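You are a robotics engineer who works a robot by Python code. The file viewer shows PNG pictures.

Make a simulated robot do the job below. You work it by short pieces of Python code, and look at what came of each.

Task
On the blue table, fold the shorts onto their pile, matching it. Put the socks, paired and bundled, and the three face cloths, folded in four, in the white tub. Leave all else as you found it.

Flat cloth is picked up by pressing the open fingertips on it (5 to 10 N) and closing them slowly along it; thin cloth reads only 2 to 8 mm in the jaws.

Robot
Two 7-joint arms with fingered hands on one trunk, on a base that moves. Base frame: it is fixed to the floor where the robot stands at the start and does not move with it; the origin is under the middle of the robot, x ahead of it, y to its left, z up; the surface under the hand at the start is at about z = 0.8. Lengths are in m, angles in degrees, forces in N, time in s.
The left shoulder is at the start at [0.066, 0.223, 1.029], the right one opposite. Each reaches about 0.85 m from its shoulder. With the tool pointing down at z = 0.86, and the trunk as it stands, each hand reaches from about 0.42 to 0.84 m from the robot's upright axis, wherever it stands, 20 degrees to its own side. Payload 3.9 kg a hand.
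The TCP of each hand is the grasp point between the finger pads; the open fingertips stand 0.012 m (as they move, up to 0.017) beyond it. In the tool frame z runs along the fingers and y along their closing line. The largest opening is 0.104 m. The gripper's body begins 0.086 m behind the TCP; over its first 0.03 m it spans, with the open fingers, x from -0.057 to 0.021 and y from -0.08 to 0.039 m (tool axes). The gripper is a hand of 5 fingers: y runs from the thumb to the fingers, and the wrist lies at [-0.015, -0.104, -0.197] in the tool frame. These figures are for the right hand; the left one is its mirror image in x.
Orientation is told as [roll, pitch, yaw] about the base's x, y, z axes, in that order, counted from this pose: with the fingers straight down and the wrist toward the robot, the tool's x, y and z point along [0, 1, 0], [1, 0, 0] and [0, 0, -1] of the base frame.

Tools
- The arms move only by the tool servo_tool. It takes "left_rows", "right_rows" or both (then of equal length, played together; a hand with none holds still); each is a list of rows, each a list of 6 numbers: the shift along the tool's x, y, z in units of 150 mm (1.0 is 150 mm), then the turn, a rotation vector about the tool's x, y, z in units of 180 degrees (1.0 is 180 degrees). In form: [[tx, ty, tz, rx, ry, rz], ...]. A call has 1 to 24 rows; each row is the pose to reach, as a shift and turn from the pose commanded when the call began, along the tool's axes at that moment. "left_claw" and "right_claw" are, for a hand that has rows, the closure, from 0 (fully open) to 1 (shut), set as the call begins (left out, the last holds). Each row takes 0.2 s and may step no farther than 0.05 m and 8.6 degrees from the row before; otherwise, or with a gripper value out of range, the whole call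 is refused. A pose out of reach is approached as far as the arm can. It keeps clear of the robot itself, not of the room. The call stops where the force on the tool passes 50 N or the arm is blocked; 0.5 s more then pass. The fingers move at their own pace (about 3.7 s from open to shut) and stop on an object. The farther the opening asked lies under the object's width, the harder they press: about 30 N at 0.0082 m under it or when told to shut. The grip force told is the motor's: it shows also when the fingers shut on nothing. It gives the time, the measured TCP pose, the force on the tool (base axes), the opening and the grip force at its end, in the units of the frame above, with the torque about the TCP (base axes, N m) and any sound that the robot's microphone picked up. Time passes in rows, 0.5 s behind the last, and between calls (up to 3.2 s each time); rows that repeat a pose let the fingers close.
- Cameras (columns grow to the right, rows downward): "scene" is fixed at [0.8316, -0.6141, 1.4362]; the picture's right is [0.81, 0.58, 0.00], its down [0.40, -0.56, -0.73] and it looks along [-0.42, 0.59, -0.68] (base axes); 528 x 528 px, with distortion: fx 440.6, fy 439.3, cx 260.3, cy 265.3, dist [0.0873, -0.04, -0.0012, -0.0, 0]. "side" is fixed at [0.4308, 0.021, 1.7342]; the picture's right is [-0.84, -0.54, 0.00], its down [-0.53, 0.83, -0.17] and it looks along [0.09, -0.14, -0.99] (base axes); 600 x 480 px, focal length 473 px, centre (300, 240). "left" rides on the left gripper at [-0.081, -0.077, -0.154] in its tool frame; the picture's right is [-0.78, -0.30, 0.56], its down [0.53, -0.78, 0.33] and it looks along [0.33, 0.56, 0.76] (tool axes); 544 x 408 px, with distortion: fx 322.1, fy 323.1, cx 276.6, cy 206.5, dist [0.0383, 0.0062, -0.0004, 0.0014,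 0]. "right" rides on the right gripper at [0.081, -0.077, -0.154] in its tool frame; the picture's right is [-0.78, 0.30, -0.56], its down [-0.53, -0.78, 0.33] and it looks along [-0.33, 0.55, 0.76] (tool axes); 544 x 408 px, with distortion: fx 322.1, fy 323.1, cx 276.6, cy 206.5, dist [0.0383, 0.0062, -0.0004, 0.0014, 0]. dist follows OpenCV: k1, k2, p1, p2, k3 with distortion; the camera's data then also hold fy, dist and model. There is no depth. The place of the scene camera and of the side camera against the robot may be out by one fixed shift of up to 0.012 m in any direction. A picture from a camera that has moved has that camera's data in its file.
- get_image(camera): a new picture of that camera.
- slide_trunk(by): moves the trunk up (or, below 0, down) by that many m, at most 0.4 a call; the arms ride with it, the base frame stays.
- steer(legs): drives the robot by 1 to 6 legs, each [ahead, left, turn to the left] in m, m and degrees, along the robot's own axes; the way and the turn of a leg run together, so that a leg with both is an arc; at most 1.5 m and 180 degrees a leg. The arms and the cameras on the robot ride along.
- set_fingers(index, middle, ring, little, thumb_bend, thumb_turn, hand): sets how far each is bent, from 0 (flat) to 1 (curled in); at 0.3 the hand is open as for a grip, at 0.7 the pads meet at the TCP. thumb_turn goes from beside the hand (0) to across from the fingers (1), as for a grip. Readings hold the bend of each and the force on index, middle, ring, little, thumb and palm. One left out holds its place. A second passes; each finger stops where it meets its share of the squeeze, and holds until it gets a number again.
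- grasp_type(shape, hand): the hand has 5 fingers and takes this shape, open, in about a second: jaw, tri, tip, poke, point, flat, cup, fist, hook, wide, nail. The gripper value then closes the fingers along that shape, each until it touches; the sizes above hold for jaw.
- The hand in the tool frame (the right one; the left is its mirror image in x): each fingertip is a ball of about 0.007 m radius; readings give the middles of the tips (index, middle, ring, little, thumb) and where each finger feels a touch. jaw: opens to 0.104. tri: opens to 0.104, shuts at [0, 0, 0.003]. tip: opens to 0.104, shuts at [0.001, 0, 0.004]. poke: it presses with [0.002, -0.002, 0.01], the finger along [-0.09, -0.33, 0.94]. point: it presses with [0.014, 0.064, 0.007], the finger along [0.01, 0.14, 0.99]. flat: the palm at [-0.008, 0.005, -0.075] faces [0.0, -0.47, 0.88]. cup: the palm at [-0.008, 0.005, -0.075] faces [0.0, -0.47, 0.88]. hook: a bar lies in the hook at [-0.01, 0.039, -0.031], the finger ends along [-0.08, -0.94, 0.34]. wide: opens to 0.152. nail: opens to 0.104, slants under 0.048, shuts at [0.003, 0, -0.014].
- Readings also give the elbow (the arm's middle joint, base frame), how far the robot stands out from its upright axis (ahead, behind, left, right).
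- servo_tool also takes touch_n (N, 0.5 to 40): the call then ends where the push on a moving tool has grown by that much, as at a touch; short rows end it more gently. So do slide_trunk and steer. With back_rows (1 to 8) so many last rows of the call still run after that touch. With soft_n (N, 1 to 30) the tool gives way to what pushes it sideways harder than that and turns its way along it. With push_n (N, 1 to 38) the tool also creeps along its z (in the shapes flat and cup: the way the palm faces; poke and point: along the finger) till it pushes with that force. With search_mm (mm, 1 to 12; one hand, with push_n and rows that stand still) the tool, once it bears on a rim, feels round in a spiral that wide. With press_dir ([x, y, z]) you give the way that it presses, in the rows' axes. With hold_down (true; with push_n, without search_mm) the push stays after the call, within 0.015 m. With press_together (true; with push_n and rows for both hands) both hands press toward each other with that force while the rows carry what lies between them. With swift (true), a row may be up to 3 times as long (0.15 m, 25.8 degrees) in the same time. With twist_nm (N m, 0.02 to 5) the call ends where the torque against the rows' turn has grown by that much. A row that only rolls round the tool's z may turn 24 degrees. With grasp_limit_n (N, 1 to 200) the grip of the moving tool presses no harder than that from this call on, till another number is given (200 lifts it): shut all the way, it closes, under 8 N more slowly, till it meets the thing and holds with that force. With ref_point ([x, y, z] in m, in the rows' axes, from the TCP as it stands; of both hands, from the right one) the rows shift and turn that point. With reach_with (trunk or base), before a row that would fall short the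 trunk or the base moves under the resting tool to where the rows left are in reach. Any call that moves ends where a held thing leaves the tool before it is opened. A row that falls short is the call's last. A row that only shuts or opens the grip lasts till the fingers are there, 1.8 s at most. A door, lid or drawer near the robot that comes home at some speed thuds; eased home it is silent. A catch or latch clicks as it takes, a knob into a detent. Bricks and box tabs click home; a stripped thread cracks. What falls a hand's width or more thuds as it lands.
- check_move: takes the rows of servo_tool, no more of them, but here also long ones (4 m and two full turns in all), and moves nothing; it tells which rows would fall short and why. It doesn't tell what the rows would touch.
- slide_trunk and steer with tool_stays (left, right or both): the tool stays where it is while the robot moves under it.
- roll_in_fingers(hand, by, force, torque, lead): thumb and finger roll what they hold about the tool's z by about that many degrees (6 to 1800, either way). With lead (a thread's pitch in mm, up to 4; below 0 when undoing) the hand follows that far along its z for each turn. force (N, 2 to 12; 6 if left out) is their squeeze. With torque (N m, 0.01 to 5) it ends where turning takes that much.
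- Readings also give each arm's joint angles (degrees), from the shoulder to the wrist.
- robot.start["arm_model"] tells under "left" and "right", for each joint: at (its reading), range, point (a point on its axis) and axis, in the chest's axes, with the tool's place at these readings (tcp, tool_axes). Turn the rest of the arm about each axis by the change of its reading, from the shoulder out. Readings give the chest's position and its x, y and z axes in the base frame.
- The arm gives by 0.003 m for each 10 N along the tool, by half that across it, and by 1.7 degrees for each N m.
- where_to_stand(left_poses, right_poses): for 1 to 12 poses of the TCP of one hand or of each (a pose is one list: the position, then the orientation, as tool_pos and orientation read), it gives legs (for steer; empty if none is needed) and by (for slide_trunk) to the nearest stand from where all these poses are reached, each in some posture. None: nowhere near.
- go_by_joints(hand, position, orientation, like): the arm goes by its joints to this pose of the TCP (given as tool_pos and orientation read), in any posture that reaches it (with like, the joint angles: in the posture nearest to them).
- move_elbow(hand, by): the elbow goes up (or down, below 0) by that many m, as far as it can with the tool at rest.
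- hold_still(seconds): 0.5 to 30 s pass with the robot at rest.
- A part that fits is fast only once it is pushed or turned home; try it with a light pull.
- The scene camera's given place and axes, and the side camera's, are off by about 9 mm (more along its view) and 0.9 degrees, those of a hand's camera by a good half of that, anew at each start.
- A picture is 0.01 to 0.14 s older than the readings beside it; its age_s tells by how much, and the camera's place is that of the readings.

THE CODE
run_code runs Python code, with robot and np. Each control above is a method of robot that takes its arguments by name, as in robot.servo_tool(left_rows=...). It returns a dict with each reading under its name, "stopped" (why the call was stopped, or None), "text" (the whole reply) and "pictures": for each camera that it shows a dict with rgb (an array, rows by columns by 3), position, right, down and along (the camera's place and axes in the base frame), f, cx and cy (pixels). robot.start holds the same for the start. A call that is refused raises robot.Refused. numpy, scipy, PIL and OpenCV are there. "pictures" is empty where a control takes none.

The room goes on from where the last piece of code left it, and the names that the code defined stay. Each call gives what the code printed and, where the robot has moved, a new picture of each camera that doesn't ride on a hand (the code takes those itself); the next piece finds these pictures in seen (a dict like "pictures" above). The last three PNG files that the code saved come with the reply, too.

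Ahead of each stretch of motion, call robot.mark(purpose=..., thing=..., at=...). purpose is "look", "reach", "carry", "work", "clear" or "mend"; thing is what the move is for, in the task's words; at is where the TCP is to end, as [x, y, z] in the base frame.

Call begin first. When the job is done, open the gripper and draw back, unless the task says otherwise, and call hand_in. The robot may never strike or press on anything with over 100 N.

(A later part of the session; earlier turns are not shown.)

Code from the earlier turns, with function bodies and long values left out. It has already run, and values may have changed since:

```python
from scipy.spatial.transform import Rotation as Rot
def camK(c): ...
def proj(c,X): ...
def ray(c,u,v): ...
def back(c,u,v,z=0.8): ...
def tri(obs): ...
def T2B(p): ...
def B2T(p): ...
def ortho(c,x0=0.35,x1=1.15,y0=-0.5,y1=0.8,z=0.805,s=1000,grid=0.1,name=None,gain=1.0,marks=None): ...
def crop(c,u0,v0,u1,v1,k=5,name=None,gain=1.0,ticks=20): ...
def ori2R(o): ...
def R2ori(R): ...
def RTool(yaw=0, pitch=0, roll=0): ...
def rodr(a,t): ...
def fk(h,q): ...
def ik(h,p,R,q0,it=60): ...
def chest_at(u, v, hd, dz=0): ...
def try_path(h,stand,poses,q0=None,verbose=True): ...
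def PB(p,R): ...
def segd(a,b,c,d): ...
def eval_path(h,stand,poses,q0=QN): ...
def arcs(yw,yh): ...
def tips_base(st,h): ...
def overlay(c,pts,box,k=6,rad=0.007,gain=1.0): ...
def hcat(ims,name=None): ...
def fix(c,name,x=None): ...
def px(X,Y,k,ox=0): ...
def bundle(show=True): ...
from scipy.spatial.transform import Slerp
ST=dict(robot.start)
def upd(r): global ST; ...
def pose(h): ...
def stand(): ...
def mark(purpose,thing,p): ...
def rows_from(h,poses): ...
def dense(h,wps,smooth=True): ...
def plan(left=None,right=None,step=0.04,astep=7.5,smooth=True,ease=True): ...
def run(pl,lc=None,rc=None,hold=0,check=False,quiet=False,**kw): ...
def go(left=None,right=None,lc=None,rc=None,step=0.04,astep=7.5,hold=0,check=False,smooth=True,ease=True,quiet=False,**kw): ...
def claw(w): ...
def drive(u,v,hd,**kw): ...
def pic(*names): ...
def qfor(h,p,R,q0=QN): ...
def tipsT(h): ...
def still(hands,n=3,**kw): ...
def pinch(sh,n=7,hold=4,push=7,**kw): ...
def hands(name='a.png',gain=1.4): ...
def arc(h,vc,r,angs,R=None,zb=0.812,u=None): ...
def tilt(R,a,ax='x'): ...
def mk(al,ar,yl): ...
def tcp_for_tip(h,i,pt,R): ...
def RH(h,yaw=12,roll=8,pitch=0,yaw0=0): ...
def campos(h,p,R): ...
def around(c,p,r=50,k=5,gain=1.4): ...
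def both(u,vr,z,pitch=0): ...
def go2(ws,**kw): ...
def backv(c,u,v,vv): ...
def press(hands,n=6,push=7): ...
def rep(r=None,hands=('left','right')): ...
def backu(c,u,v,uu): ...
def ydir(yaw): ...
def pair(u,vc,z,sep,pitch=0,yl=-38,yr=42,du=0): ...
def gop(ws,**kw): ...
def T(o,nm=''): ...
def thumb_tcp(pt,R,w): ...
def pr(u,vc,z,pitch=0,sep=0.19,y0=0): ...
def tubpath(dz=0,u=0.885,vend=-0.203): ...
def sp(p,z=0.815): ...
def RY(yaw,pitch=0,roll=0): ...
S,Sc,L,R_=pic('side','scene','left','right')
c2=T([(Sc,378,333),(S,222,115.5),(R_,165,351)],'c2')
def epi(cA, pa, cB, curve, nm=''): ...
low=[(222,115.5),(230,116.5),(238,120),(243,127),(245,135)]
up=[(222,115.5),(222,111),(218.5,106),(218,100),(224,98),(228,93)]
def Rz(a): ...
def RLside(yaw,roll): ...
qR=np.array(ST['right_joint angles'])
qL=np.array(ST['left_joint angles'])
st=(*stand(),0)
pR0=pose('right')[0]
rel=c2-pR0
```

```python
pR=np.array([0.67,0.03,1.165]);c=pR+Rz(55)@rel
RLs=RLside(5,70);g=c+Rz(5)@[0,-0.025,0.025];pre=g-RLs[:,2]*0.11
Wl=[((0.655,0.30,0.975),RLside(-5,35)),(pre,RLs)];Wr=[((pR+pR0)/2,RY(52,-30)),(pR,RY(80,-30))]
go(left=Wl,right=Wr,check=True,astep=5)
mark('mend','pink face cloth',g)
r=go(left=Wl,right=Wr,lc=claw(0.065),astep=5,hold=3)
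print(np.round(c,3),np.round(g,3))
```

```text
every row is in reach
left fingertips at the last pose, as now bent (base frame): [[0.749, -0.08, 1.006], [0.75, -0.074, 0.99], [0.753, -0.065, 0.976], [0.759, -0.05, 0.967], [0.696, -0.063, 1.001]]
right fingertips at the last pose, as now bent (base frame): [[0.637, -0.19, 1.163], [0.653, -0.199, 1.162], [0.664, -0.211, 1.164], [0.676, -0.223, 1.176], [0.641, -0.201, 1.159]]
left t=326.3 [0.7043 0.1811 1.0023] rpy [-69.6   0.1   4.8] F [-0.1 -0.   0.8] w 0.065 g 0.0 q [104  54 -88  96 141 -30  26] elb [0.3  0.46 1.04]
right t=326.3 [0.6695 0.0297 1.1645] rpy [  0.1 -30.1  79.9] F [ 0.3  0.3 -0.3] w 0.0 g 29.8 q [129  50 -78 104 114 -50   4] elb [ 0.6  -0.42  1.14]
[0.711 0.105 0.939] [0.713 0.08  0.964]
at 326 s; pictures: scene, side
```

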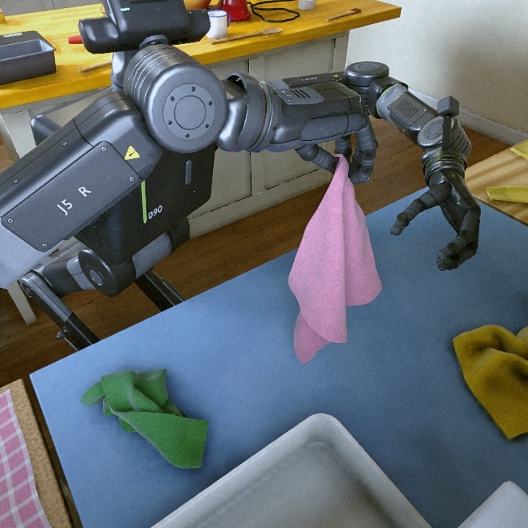

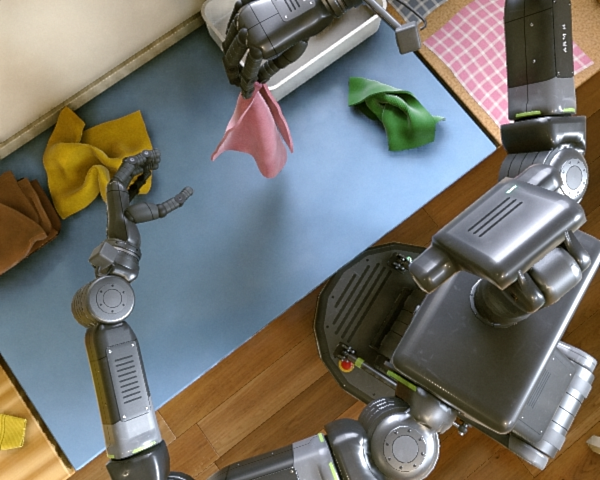

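```python
S,Sc,L,R_=pic('side','scene','left','right')
hcat([around(S,c,60,6,1.0),around(Sc,c+[0,0,0.05],90,4,1.2)],'a.png')
hcat([crop(L,0,0,544,408,2,gain=1.2),crop(R_,100,200,340,408,3,gain=1.3)],'b.png')
print([np.round(proj(k,T2B(c))[0],1) for k in (S,Sc,L,R_)])
```

```text
[array([214.1, 156.5]), array([378.9, 293.5]), array([303.4, 305.1]), array([165.3, 353.1])]
at 327 s; pictures: a.png, b.png
```

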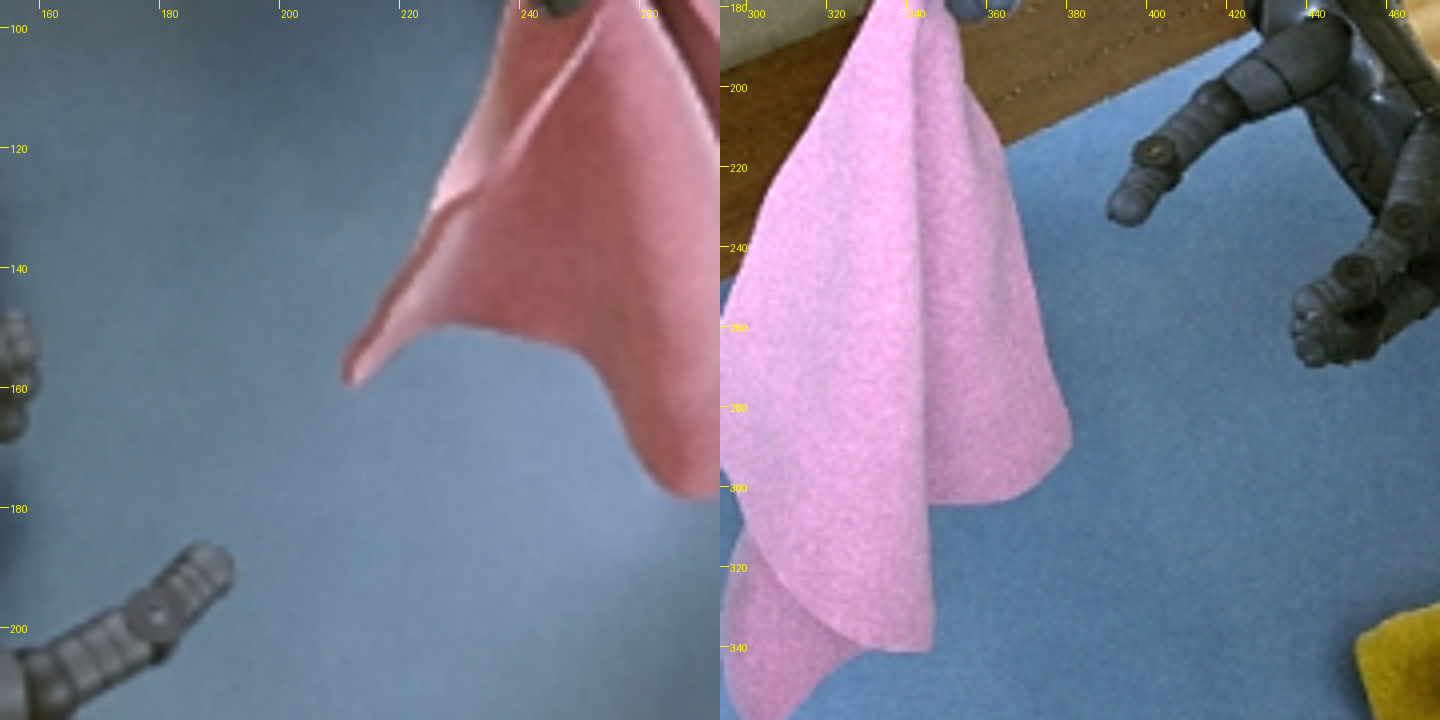

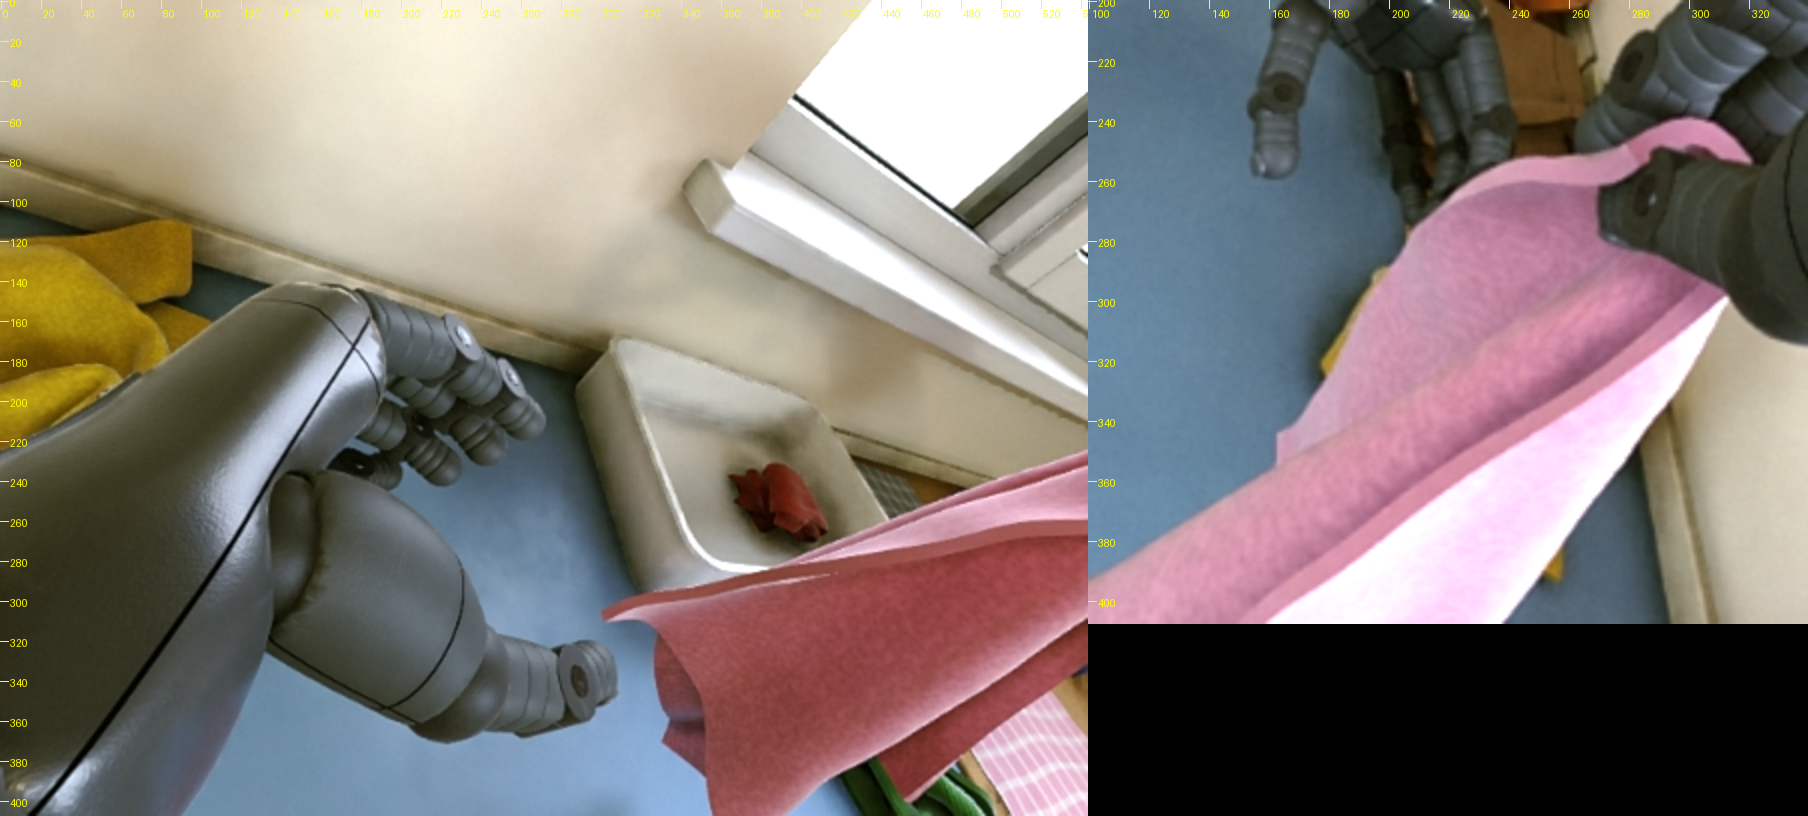

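```python
c=T([(Sc,381,290),(S,212,159),(L,302,307),(R_,163,345)],'c2')
epi(S,(226,149),Sc,[(381,290),(372,299),(365,303),(345,304)],'low')
epi(L,(380,287),S,[(212,159),(218,145),(226,131)],'side')
g=c+np.array([0.0,-0.027,0.026])
r=go(left=[(g-RLs[:,2]*0.04,RLs),(g,RLs)],lc=claw(0.045),step=0.025)
pinch({'left':(0,0,0)},n=1,hold=1,push=0)
S,Sc,L,R_=pic('side','scene','left','right')
hcat([around(S,c,50,7,1.0),around(Sc,c+[0,0,0.02],70,5,1.2),crop(L,180,150,420,408,3,gain=1.2).resize((650,700))],'a.png')
```

```text
c2 [0.708 0.111 0.942] [[-0.6, -0.6], [0.1, 0.3], [-1.0, 0.2], [1.5, 0.7]]
low [0.711 0.08  0.936] err 0.2 [366.8 302. ]
side [0.692 0.098 1.01 ] err 0.0 [217.1 147.1]
left t=328.5 [0.708  0.0828 0.9677] rpy [-70.   -0.2   5.2] F [0.2 0.2 0.9] w 0.0456 g 0.1 q [ 109   45 -102  105  130  -10   40] elb [0.34 0.44 1.06]
left t=331.0 [0.708  0.0831 0.9679] rpy [-70.   -0.2   5.2] F [ 0.2 -0.   1.1] w 0.0 g 30.1 q [ 109   45 -102  105  130  -10   40] elb [0.34 0.44 1.06]
at 331 s; pictures: scene, side
```

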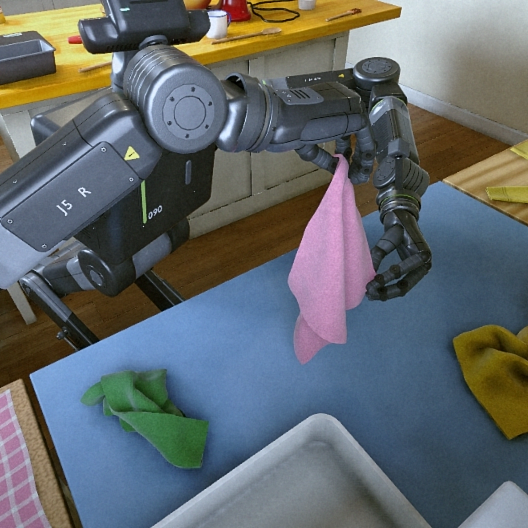

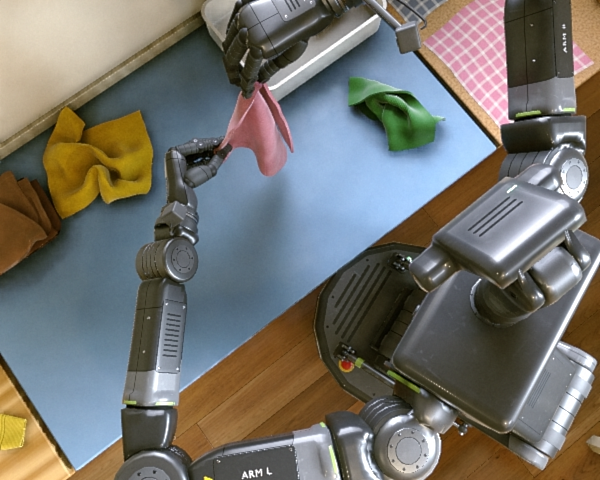

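```python
def RS(h,yaw,roll,pitch=0):
    s=-1 if h=='left' else 1
    return Rz(yaw)@Rot.from_euler('y',pitch,degrees=True).as_matrix()@Rot.from_euler('x',s*roll,degrees=True).as_matrix()@RTool(0)
pl0,pr0=pose('left')[0],pose('right')[0]
d0=pl0-pr0;D0=np.linalg.norm(d0);print(D0)
Wl=[];Wr=[]
Rr0=Rot.from_matrix(pose('right')[1]);Rr1=Rot.from_matrix(RS('right',8,40,-10));Rl0=Rot.from_matrix(pose('left')[1]);Rl1=Rot.from_matrix(RS('left',0,5,-10))
m0=(pl0+pr0)/2;m1=np.array([0.66,0.08,1.085])
for t in (0.25,0.5,0.75,1):
    e0=d0/D0;e1=np.array([0,1.,0]);om=np.arccos(e0@e1);e=(np.sin((1-t)*om)*e0+np.sin(t*om)*e1)/np.sin(om)
    m=m0+(m1-m0)*t+np.array([0,0,0.02*np.sin(np.pi*t)])
    D=0.205
    Wl.append((m+e*D/2,Slerp([0,1],Rot.concatenate([Rl0,Rl1]))(t).as_matrix()));Wr.append((m-e*D/2,Slerp([0,1],Rot.concatenate([Rr0,Rr1]))(t).as_matrix()))
go(left=Wl,right=Wr,check=True,astep=6,step=0.03)
mark('work','pink face cloth',Wl[-1][0])
r=go(left=Wl,right=Wr,astep=6,step=0.03,hold=2)
S,Sc,L,R_=pic('side','scene','left','right')
hcat([around(S,m1-[0,0,0.1],110,3,1.0),around(Sc,m1-[0,0,0.1],130,3,1.2)],'a.png')
hcat([crop(L,0,0,544,408,2,gain=1.3).resize((800,600)),crop(R_,0,0,544,408,2,gain=1.3).resize((800,600))],'b.png')
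```

```text
0.2073029184550956
every row is in reach
left fingertips at the last pose, as now bent (base frame): [[0.683, -0.057, 1.082], [0.688, -0.041, 1.079], [0.693, -0.024, 1.081], [0.698, -0.01, 1.093], [0.674, -0.047, 1.079]]
right fingertips at the last pose, as now bent (base frame): [[0.619, -0.237, 1.087], [0.619, -0.252, 1.074], [0.613, -0.264, 1.067], [0.611, -0.285, 1.067], [0.61, -0.242, 1.081]]
left t=334.3 [0.66   0.1818 1.0852] rpy [ -5.1 -10.1  -0.1] F [-0.1 -4.9 -0.1] w 0.0 g 29.8 q [ 152   40 -112  106   99  -55   50] elb [0.28 0.39 1.23]
right t=334.3 [ 0.6605 -0.0216  1.0852] rpy [ 40.5 -10.1   7.7] F [0.3 5.1 0.7] w 0.0 g 30.5 q [141  59 -94 132  76 -62 107] elb [ 0.56 -0.47  1.15]
at 335 s; pictures: scene, side, a.png, b.png
```

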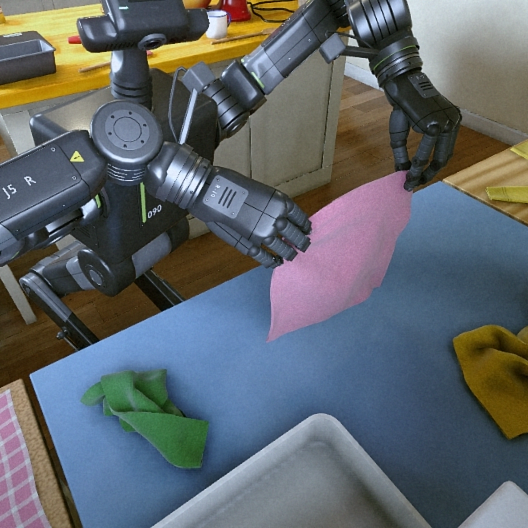

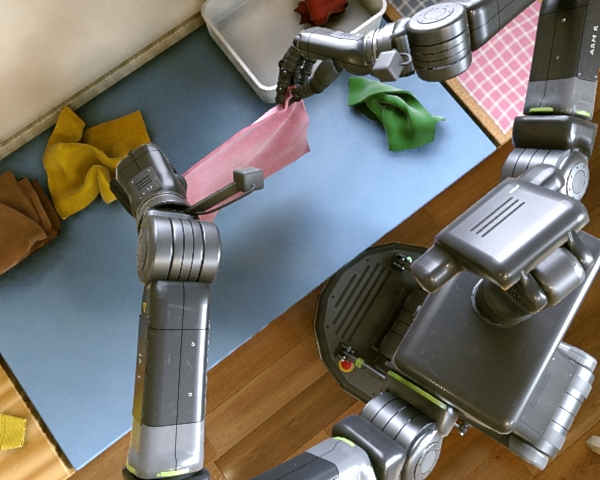

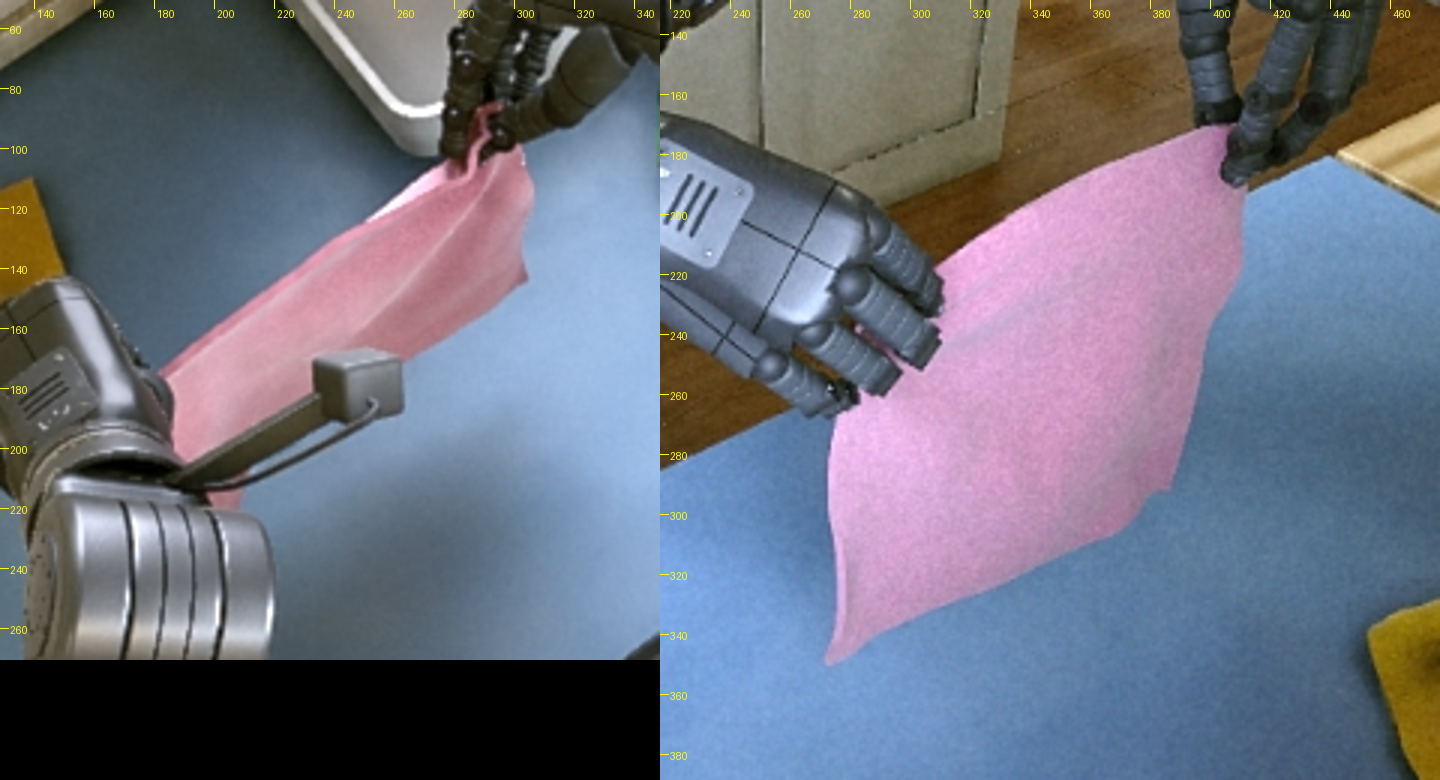

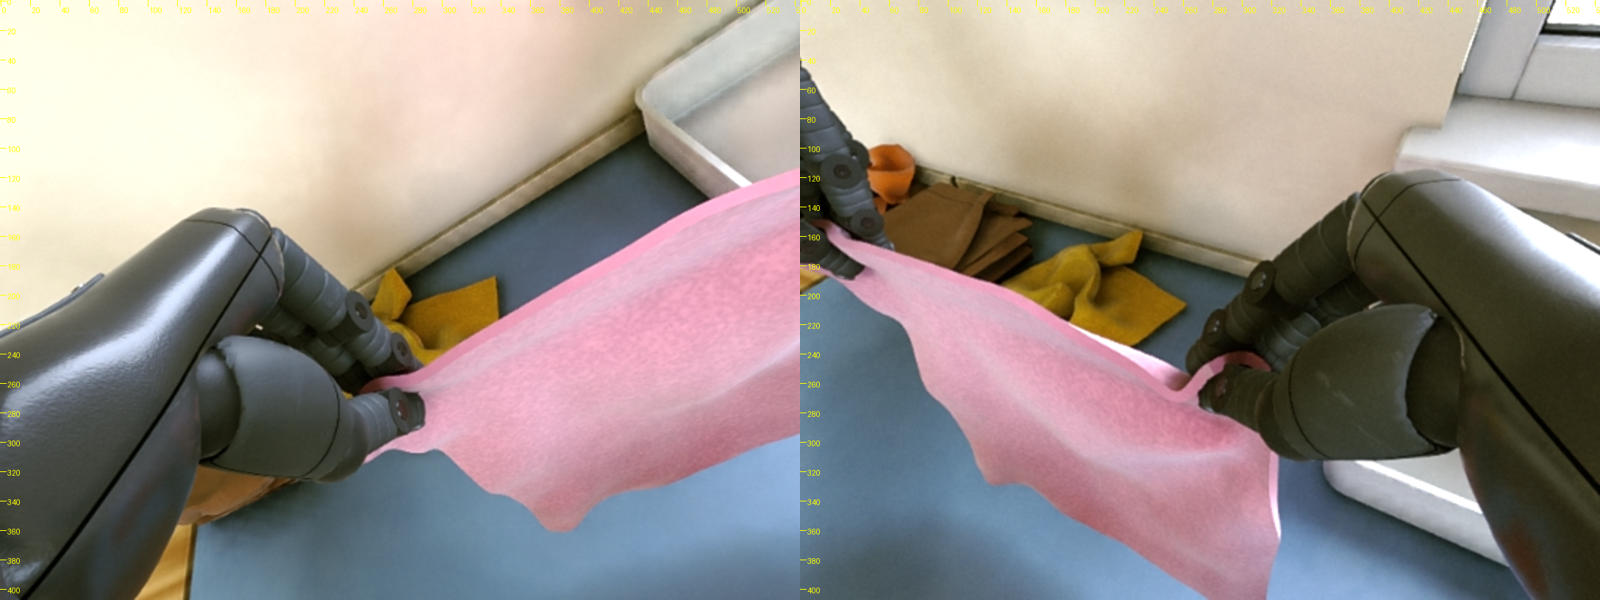

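```python
S,Sc,L,R_=pic('side','scene','left','right')
hcat([crop(S,150,70,330,250,4,gain=1.0),crop(Sc,240,150,430,360,4,gain=1.2)],'a.png')
hcat([crop(L,200,200,460,408,3,gain=1.3),crop(R_,0,130,360,408,3,gain=1.3)],'b.png')
```

```text
at 338 s; pictures: a.png, b.png
```

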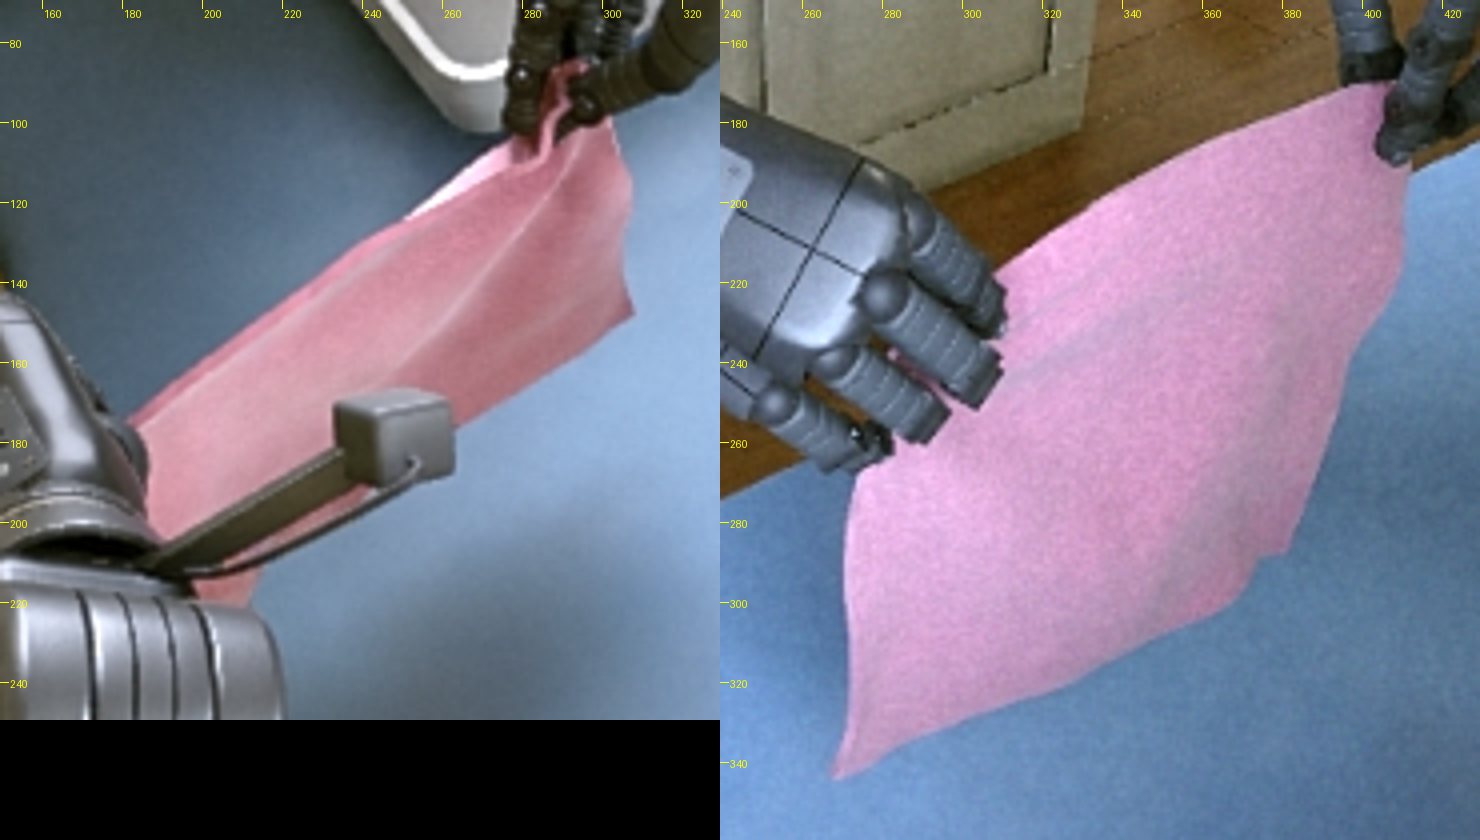

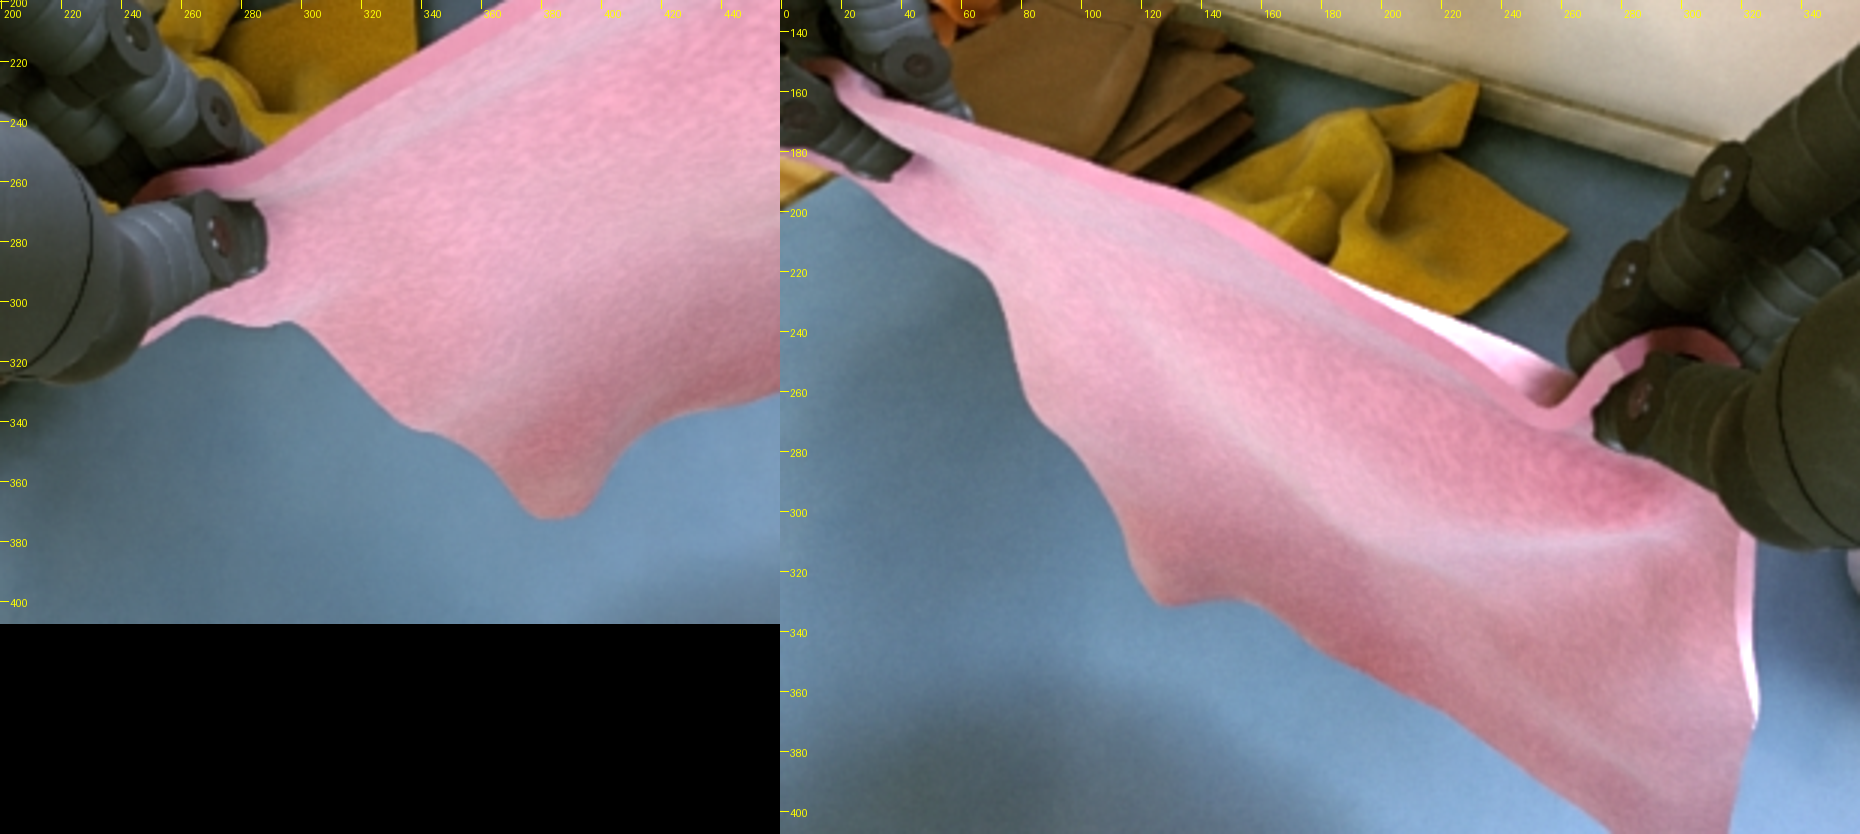

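```python
T([(Sc,268,344),(S,308,148)],'bottom right')
T([(Sc,381,287),(R_,127,330),(L,380,371)],'bottom left')
T([(Sc,282,238),(S,294,85.5),(R_,279,250)],'c3 tip?')
epi(Sc,(360,185),S,[(182,177),(240,129),(262,117),(284,110)],'top edge')
epi(Sc,(330,202),S,[(182,177),(240,129),(262,117),(284,110)],'top edge')
epi(Sc,(392,175),L,[(245,262),(285,254),(320,230),(370,200)],'top edge near left')
print(np.round(tipsT('left'),3),np.round(tipsT('right'),3))
```

```text
bottom right [ 0.645 -0.054  0.864] [[0.4, 0.0], [0.3, -0.0]]
bottom left [0.647 0.199 0.84 ] [[-1.3, 1.5], [-2.8, -2.6], [1.3, 0.2]]
c3 tip? [ 0.66  -0.034  1.092] [[7.8, -6.1], [0.5, 4.8], [26.6, 7.9]]
top edge [0.652 0.088 1.109] err 1.0 [228.4 138.6]
top edge [0.652 0.037 1.103] err 0.2 [257.6 119.4]
top edge near left [0.651 0.152 1.101] err 0.3 [304.2 240.8]
[[0.663 0.174 1.083]
 [0.662 0.192 1.08 ]
 [0.661 0.21  1.082]
 [0.661 0.225 1.094]
 [0.652 0.182 1.081]] [[ 0.663 -0.013  1.087]
 [ 0.668 -0.026  1.073]
 [ 0.666 -0.04   1.068]
 [ 0.672 -0.062  1.066]
 [ 0.657 -0.022  1.081]]
at 338 s; pictures: none, as the robot has not moved
```

```python
vl,vr=0.196,-0.003
def two(u,z,pitch,dzr=-0.02,dur=0.0,rollr=40):
    return (np.array([u,vl,z]),RS('left',0,5,pitch)),(np.array([u+dur,vr,z+dzr]),RS('right',8,rollr,pitch))
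P1=[two(0.648,1.058,-8,-0.016),two(0.668,1.036,-5),two(0.71,1.0,-3),two(0.755,0.955,-3),two(0.79,0.917,-5)]
P2=[two(0.745,0.912,-14,-0.016,0.006),two(0.70,0.882,-22,-0.008,0.013),two(0.672,0.838,-28,0.002,0.016)]
gop(P1+P2,check=True,step=0.03)
qR=np.array(ST['right_joint angles']);qL=np.array(ST['left_joint angles'])
for i,h,q in((0,'left',qL),(1,'right',qR)):
    m,Pp,qs=eval_path(h,(*stand(),0),[a[i] for a in P1+P2],q);print(h,m,np.round(qs[-1]),np.round(Pp[-1][3:],2))
```

```text
every row is in reach
left fingertips at the last pose, as now bent (base frame): [[0.7, -0.049, 0.836], [0.705, -0.032, 0.834], [0.71, -0.015, 0.834], [0.711, 0.001, 0.846], [0.693, -0.039, 0.831]]
right fingertips at the last pose, as now bent (base frame): [[0.651, -0.23, 0.843], [0.654, -0.244, 0.831], [0.651, -0.259, 0.824], [0.648, -0.279, 0.825], [0.644, -0.236, 0.835]]
left 16.878679420744547 [ 83.  54. -83. 127.  18. -53.  74.] [[0.29 0.46 0.96]
 [0.36 0.39 0.96]
 [0.49 0.23 0.96]
 [0.54 0.22 0.94]]
right 5.780693649186475 [ 62.  57. -75. 138.  -8. -59. 113.] [[ 0.57 -0.46  0.91]
 [ 0.58 -0.37  0.91]
 [ 0.55 -0.16  0.92]
 [ 0.59 -0.13  0.9 ]]
at 338 s; pictures: scene, side
```

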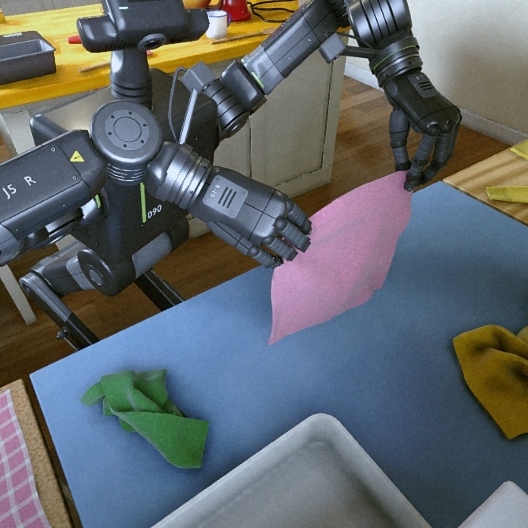

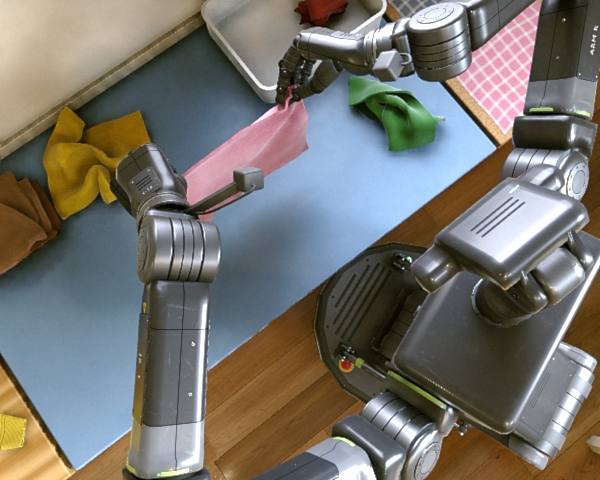

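```python
vl,vr=0.20,0.001
P1=[two(0.636,1.058,-8,-0.016,0,38),two(0.655,1.036,-5,-0.02,0,36),two(0.70,1.0,-3,-0.02,0,34),two(0.742,0.96,-3,-0.02,0,32),two(0.772,0.928,-4,-0.018,0,30)]
mark('work','pink face cloth',P1[-1][0][0])
r=gop(P1,step=0.028)
S,Sc,L,R_=pic('side','scene','left','right')
hcat([ortho(S,0.55,0.9,-0.1,0.3,z=0.806,s=2000,grid=0.05),ortho(Sc,0.55,0.9,-0.1,0.3,z=0.806,s=2000,grid=0.05)],'a.png')
hcat([ortho(L,0.55,0.9,-0.1,0.3,z=0.806,s=2000,grid=0.05),ortho(R_,0.55,0.9,-0.1,0.3,z=0.806,s=2000,grid=0.05)],'b.png')
```

```text
left t=340.2 [0.7711 0.1993 0.9273] rpy [-5.  -3.6  0. ] F [-0.  -5.  -0.5] w 0.0 g 30.2 q [ 131   28 -118   88   93  -43   45] elb [0.39 0.37 1.17]
right t=340.2 [ 0.7709 -0.      0.9106] rpy [30.  -4.3  8.4] F [-0.6  4.9  0.9] w 0.0 g 30.4 q [ 123   50 -109  117   58  -50  103] elb [ 0.61 -0.42  1.1 ]
at 341 s; pictures: scene, side, a.png, b.png
```

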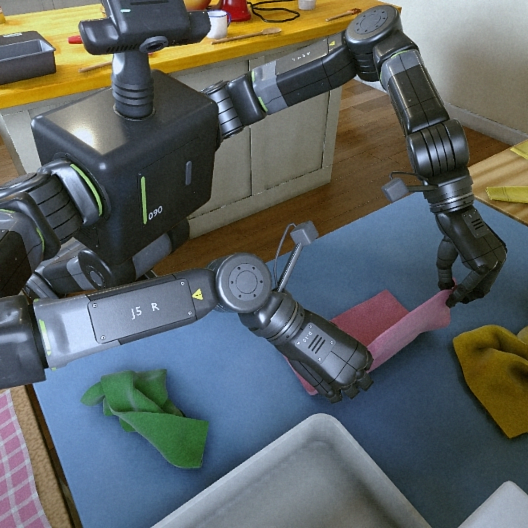

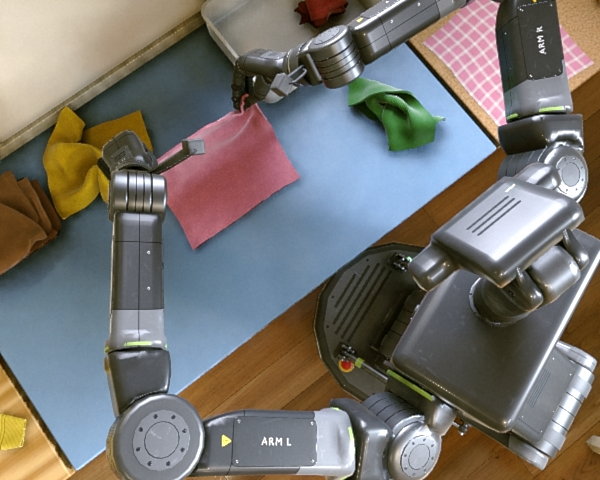

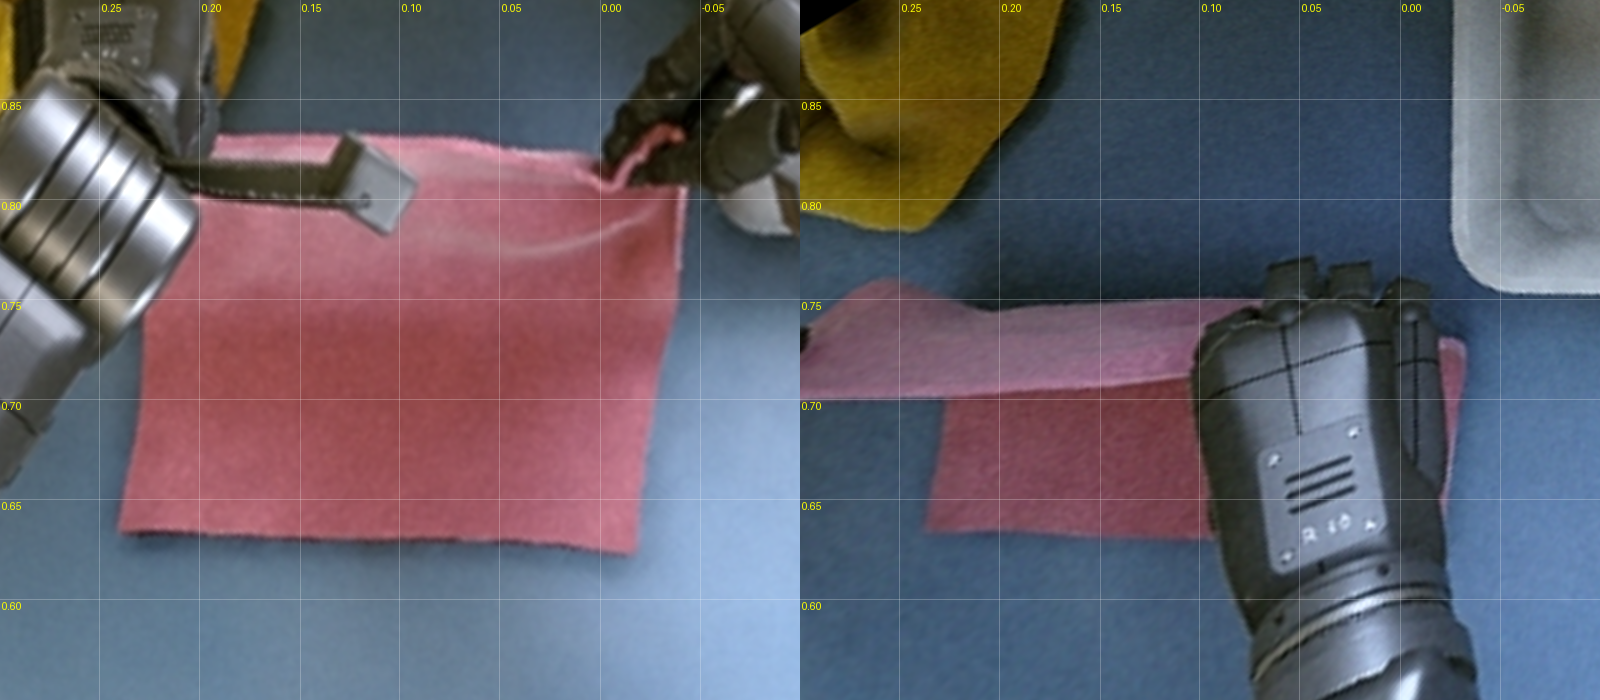

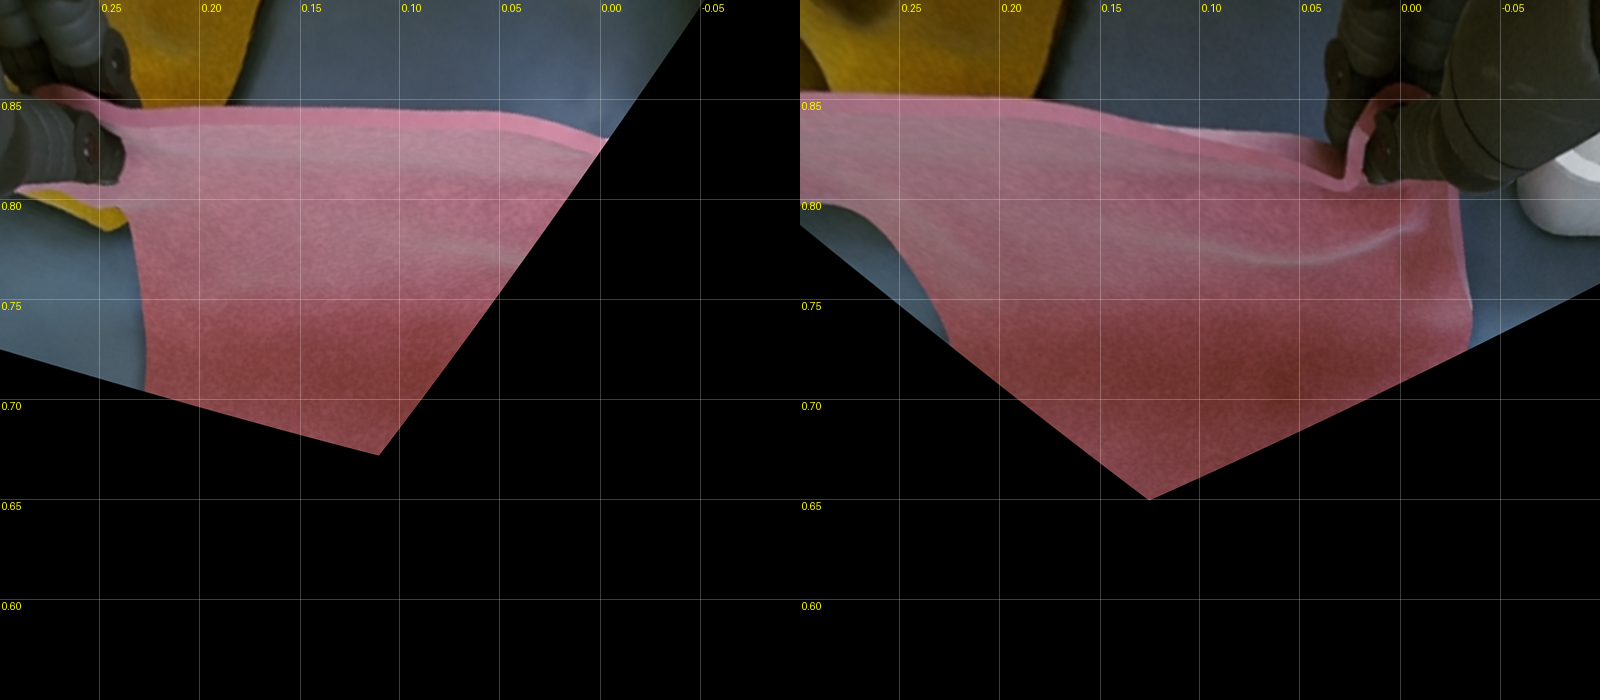

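```python
def two2(ul,ur,vl,vr,zl,zr,pitch,rollr=28,rolll=5):
    return (np.array([ul,vl,zl]),RS('left',0,rolll,pitch)),(np.array([ur,vr,zr]),RS('right',8,rollr,pitch))
P2=[two2(0.74,0.742,0.203,0.006,0.921,0.904,-9),two2(0.693,0.699,0.207,0.011,0.892,0.881,-15),two2(0.668,0.674,0.209,0.013,0.858,0.855,-19),two2(0.659,0.662,0.209,0.013,0.833,0.837,-20)]
mark('work','pink face cloth',P2[-1][0][0])
r=gop(P2,step=0.025)
S,Sc,L,R_=pic('side','scene','left','right')
hcat([ortho(S,0.55,0.9,-0.1,0.3,z=0.812,s=2000,grid=0.05),ortho(Sc,0.55,0.9,-0.1,0.3,z=0.812,s=2000,grid=0.05)],'a.png')
hcat([crop(L,0,0,544,408,2,gain=1.3).resize((800,600)),crop(R_,0,0,544,408,2,gain=1.3).resize((800,600))],'b.png')
```

```text
left t=342.6 [0.66   0.2106 0.8335] rpy [ -5.1 -20.1   0.2] F [-0.4 -2.3  1. ] w 0.0 g 30.4 q [ 118   51 -120  125   26  -44   91] elb [0.3  0.45 1.08]
right t=342.6 [0.6622 0.0126 0.8367] rpy [ 27.8 -19.7   7.8] F [-0.2  2.6  0.5] w 0.0 g 30.3 q [ 107   42 -114  140   13  -79  132] elb [ 0.64 -0.38  1.05]
at 343 s; pictures: scene, side, a.png, b.png
```

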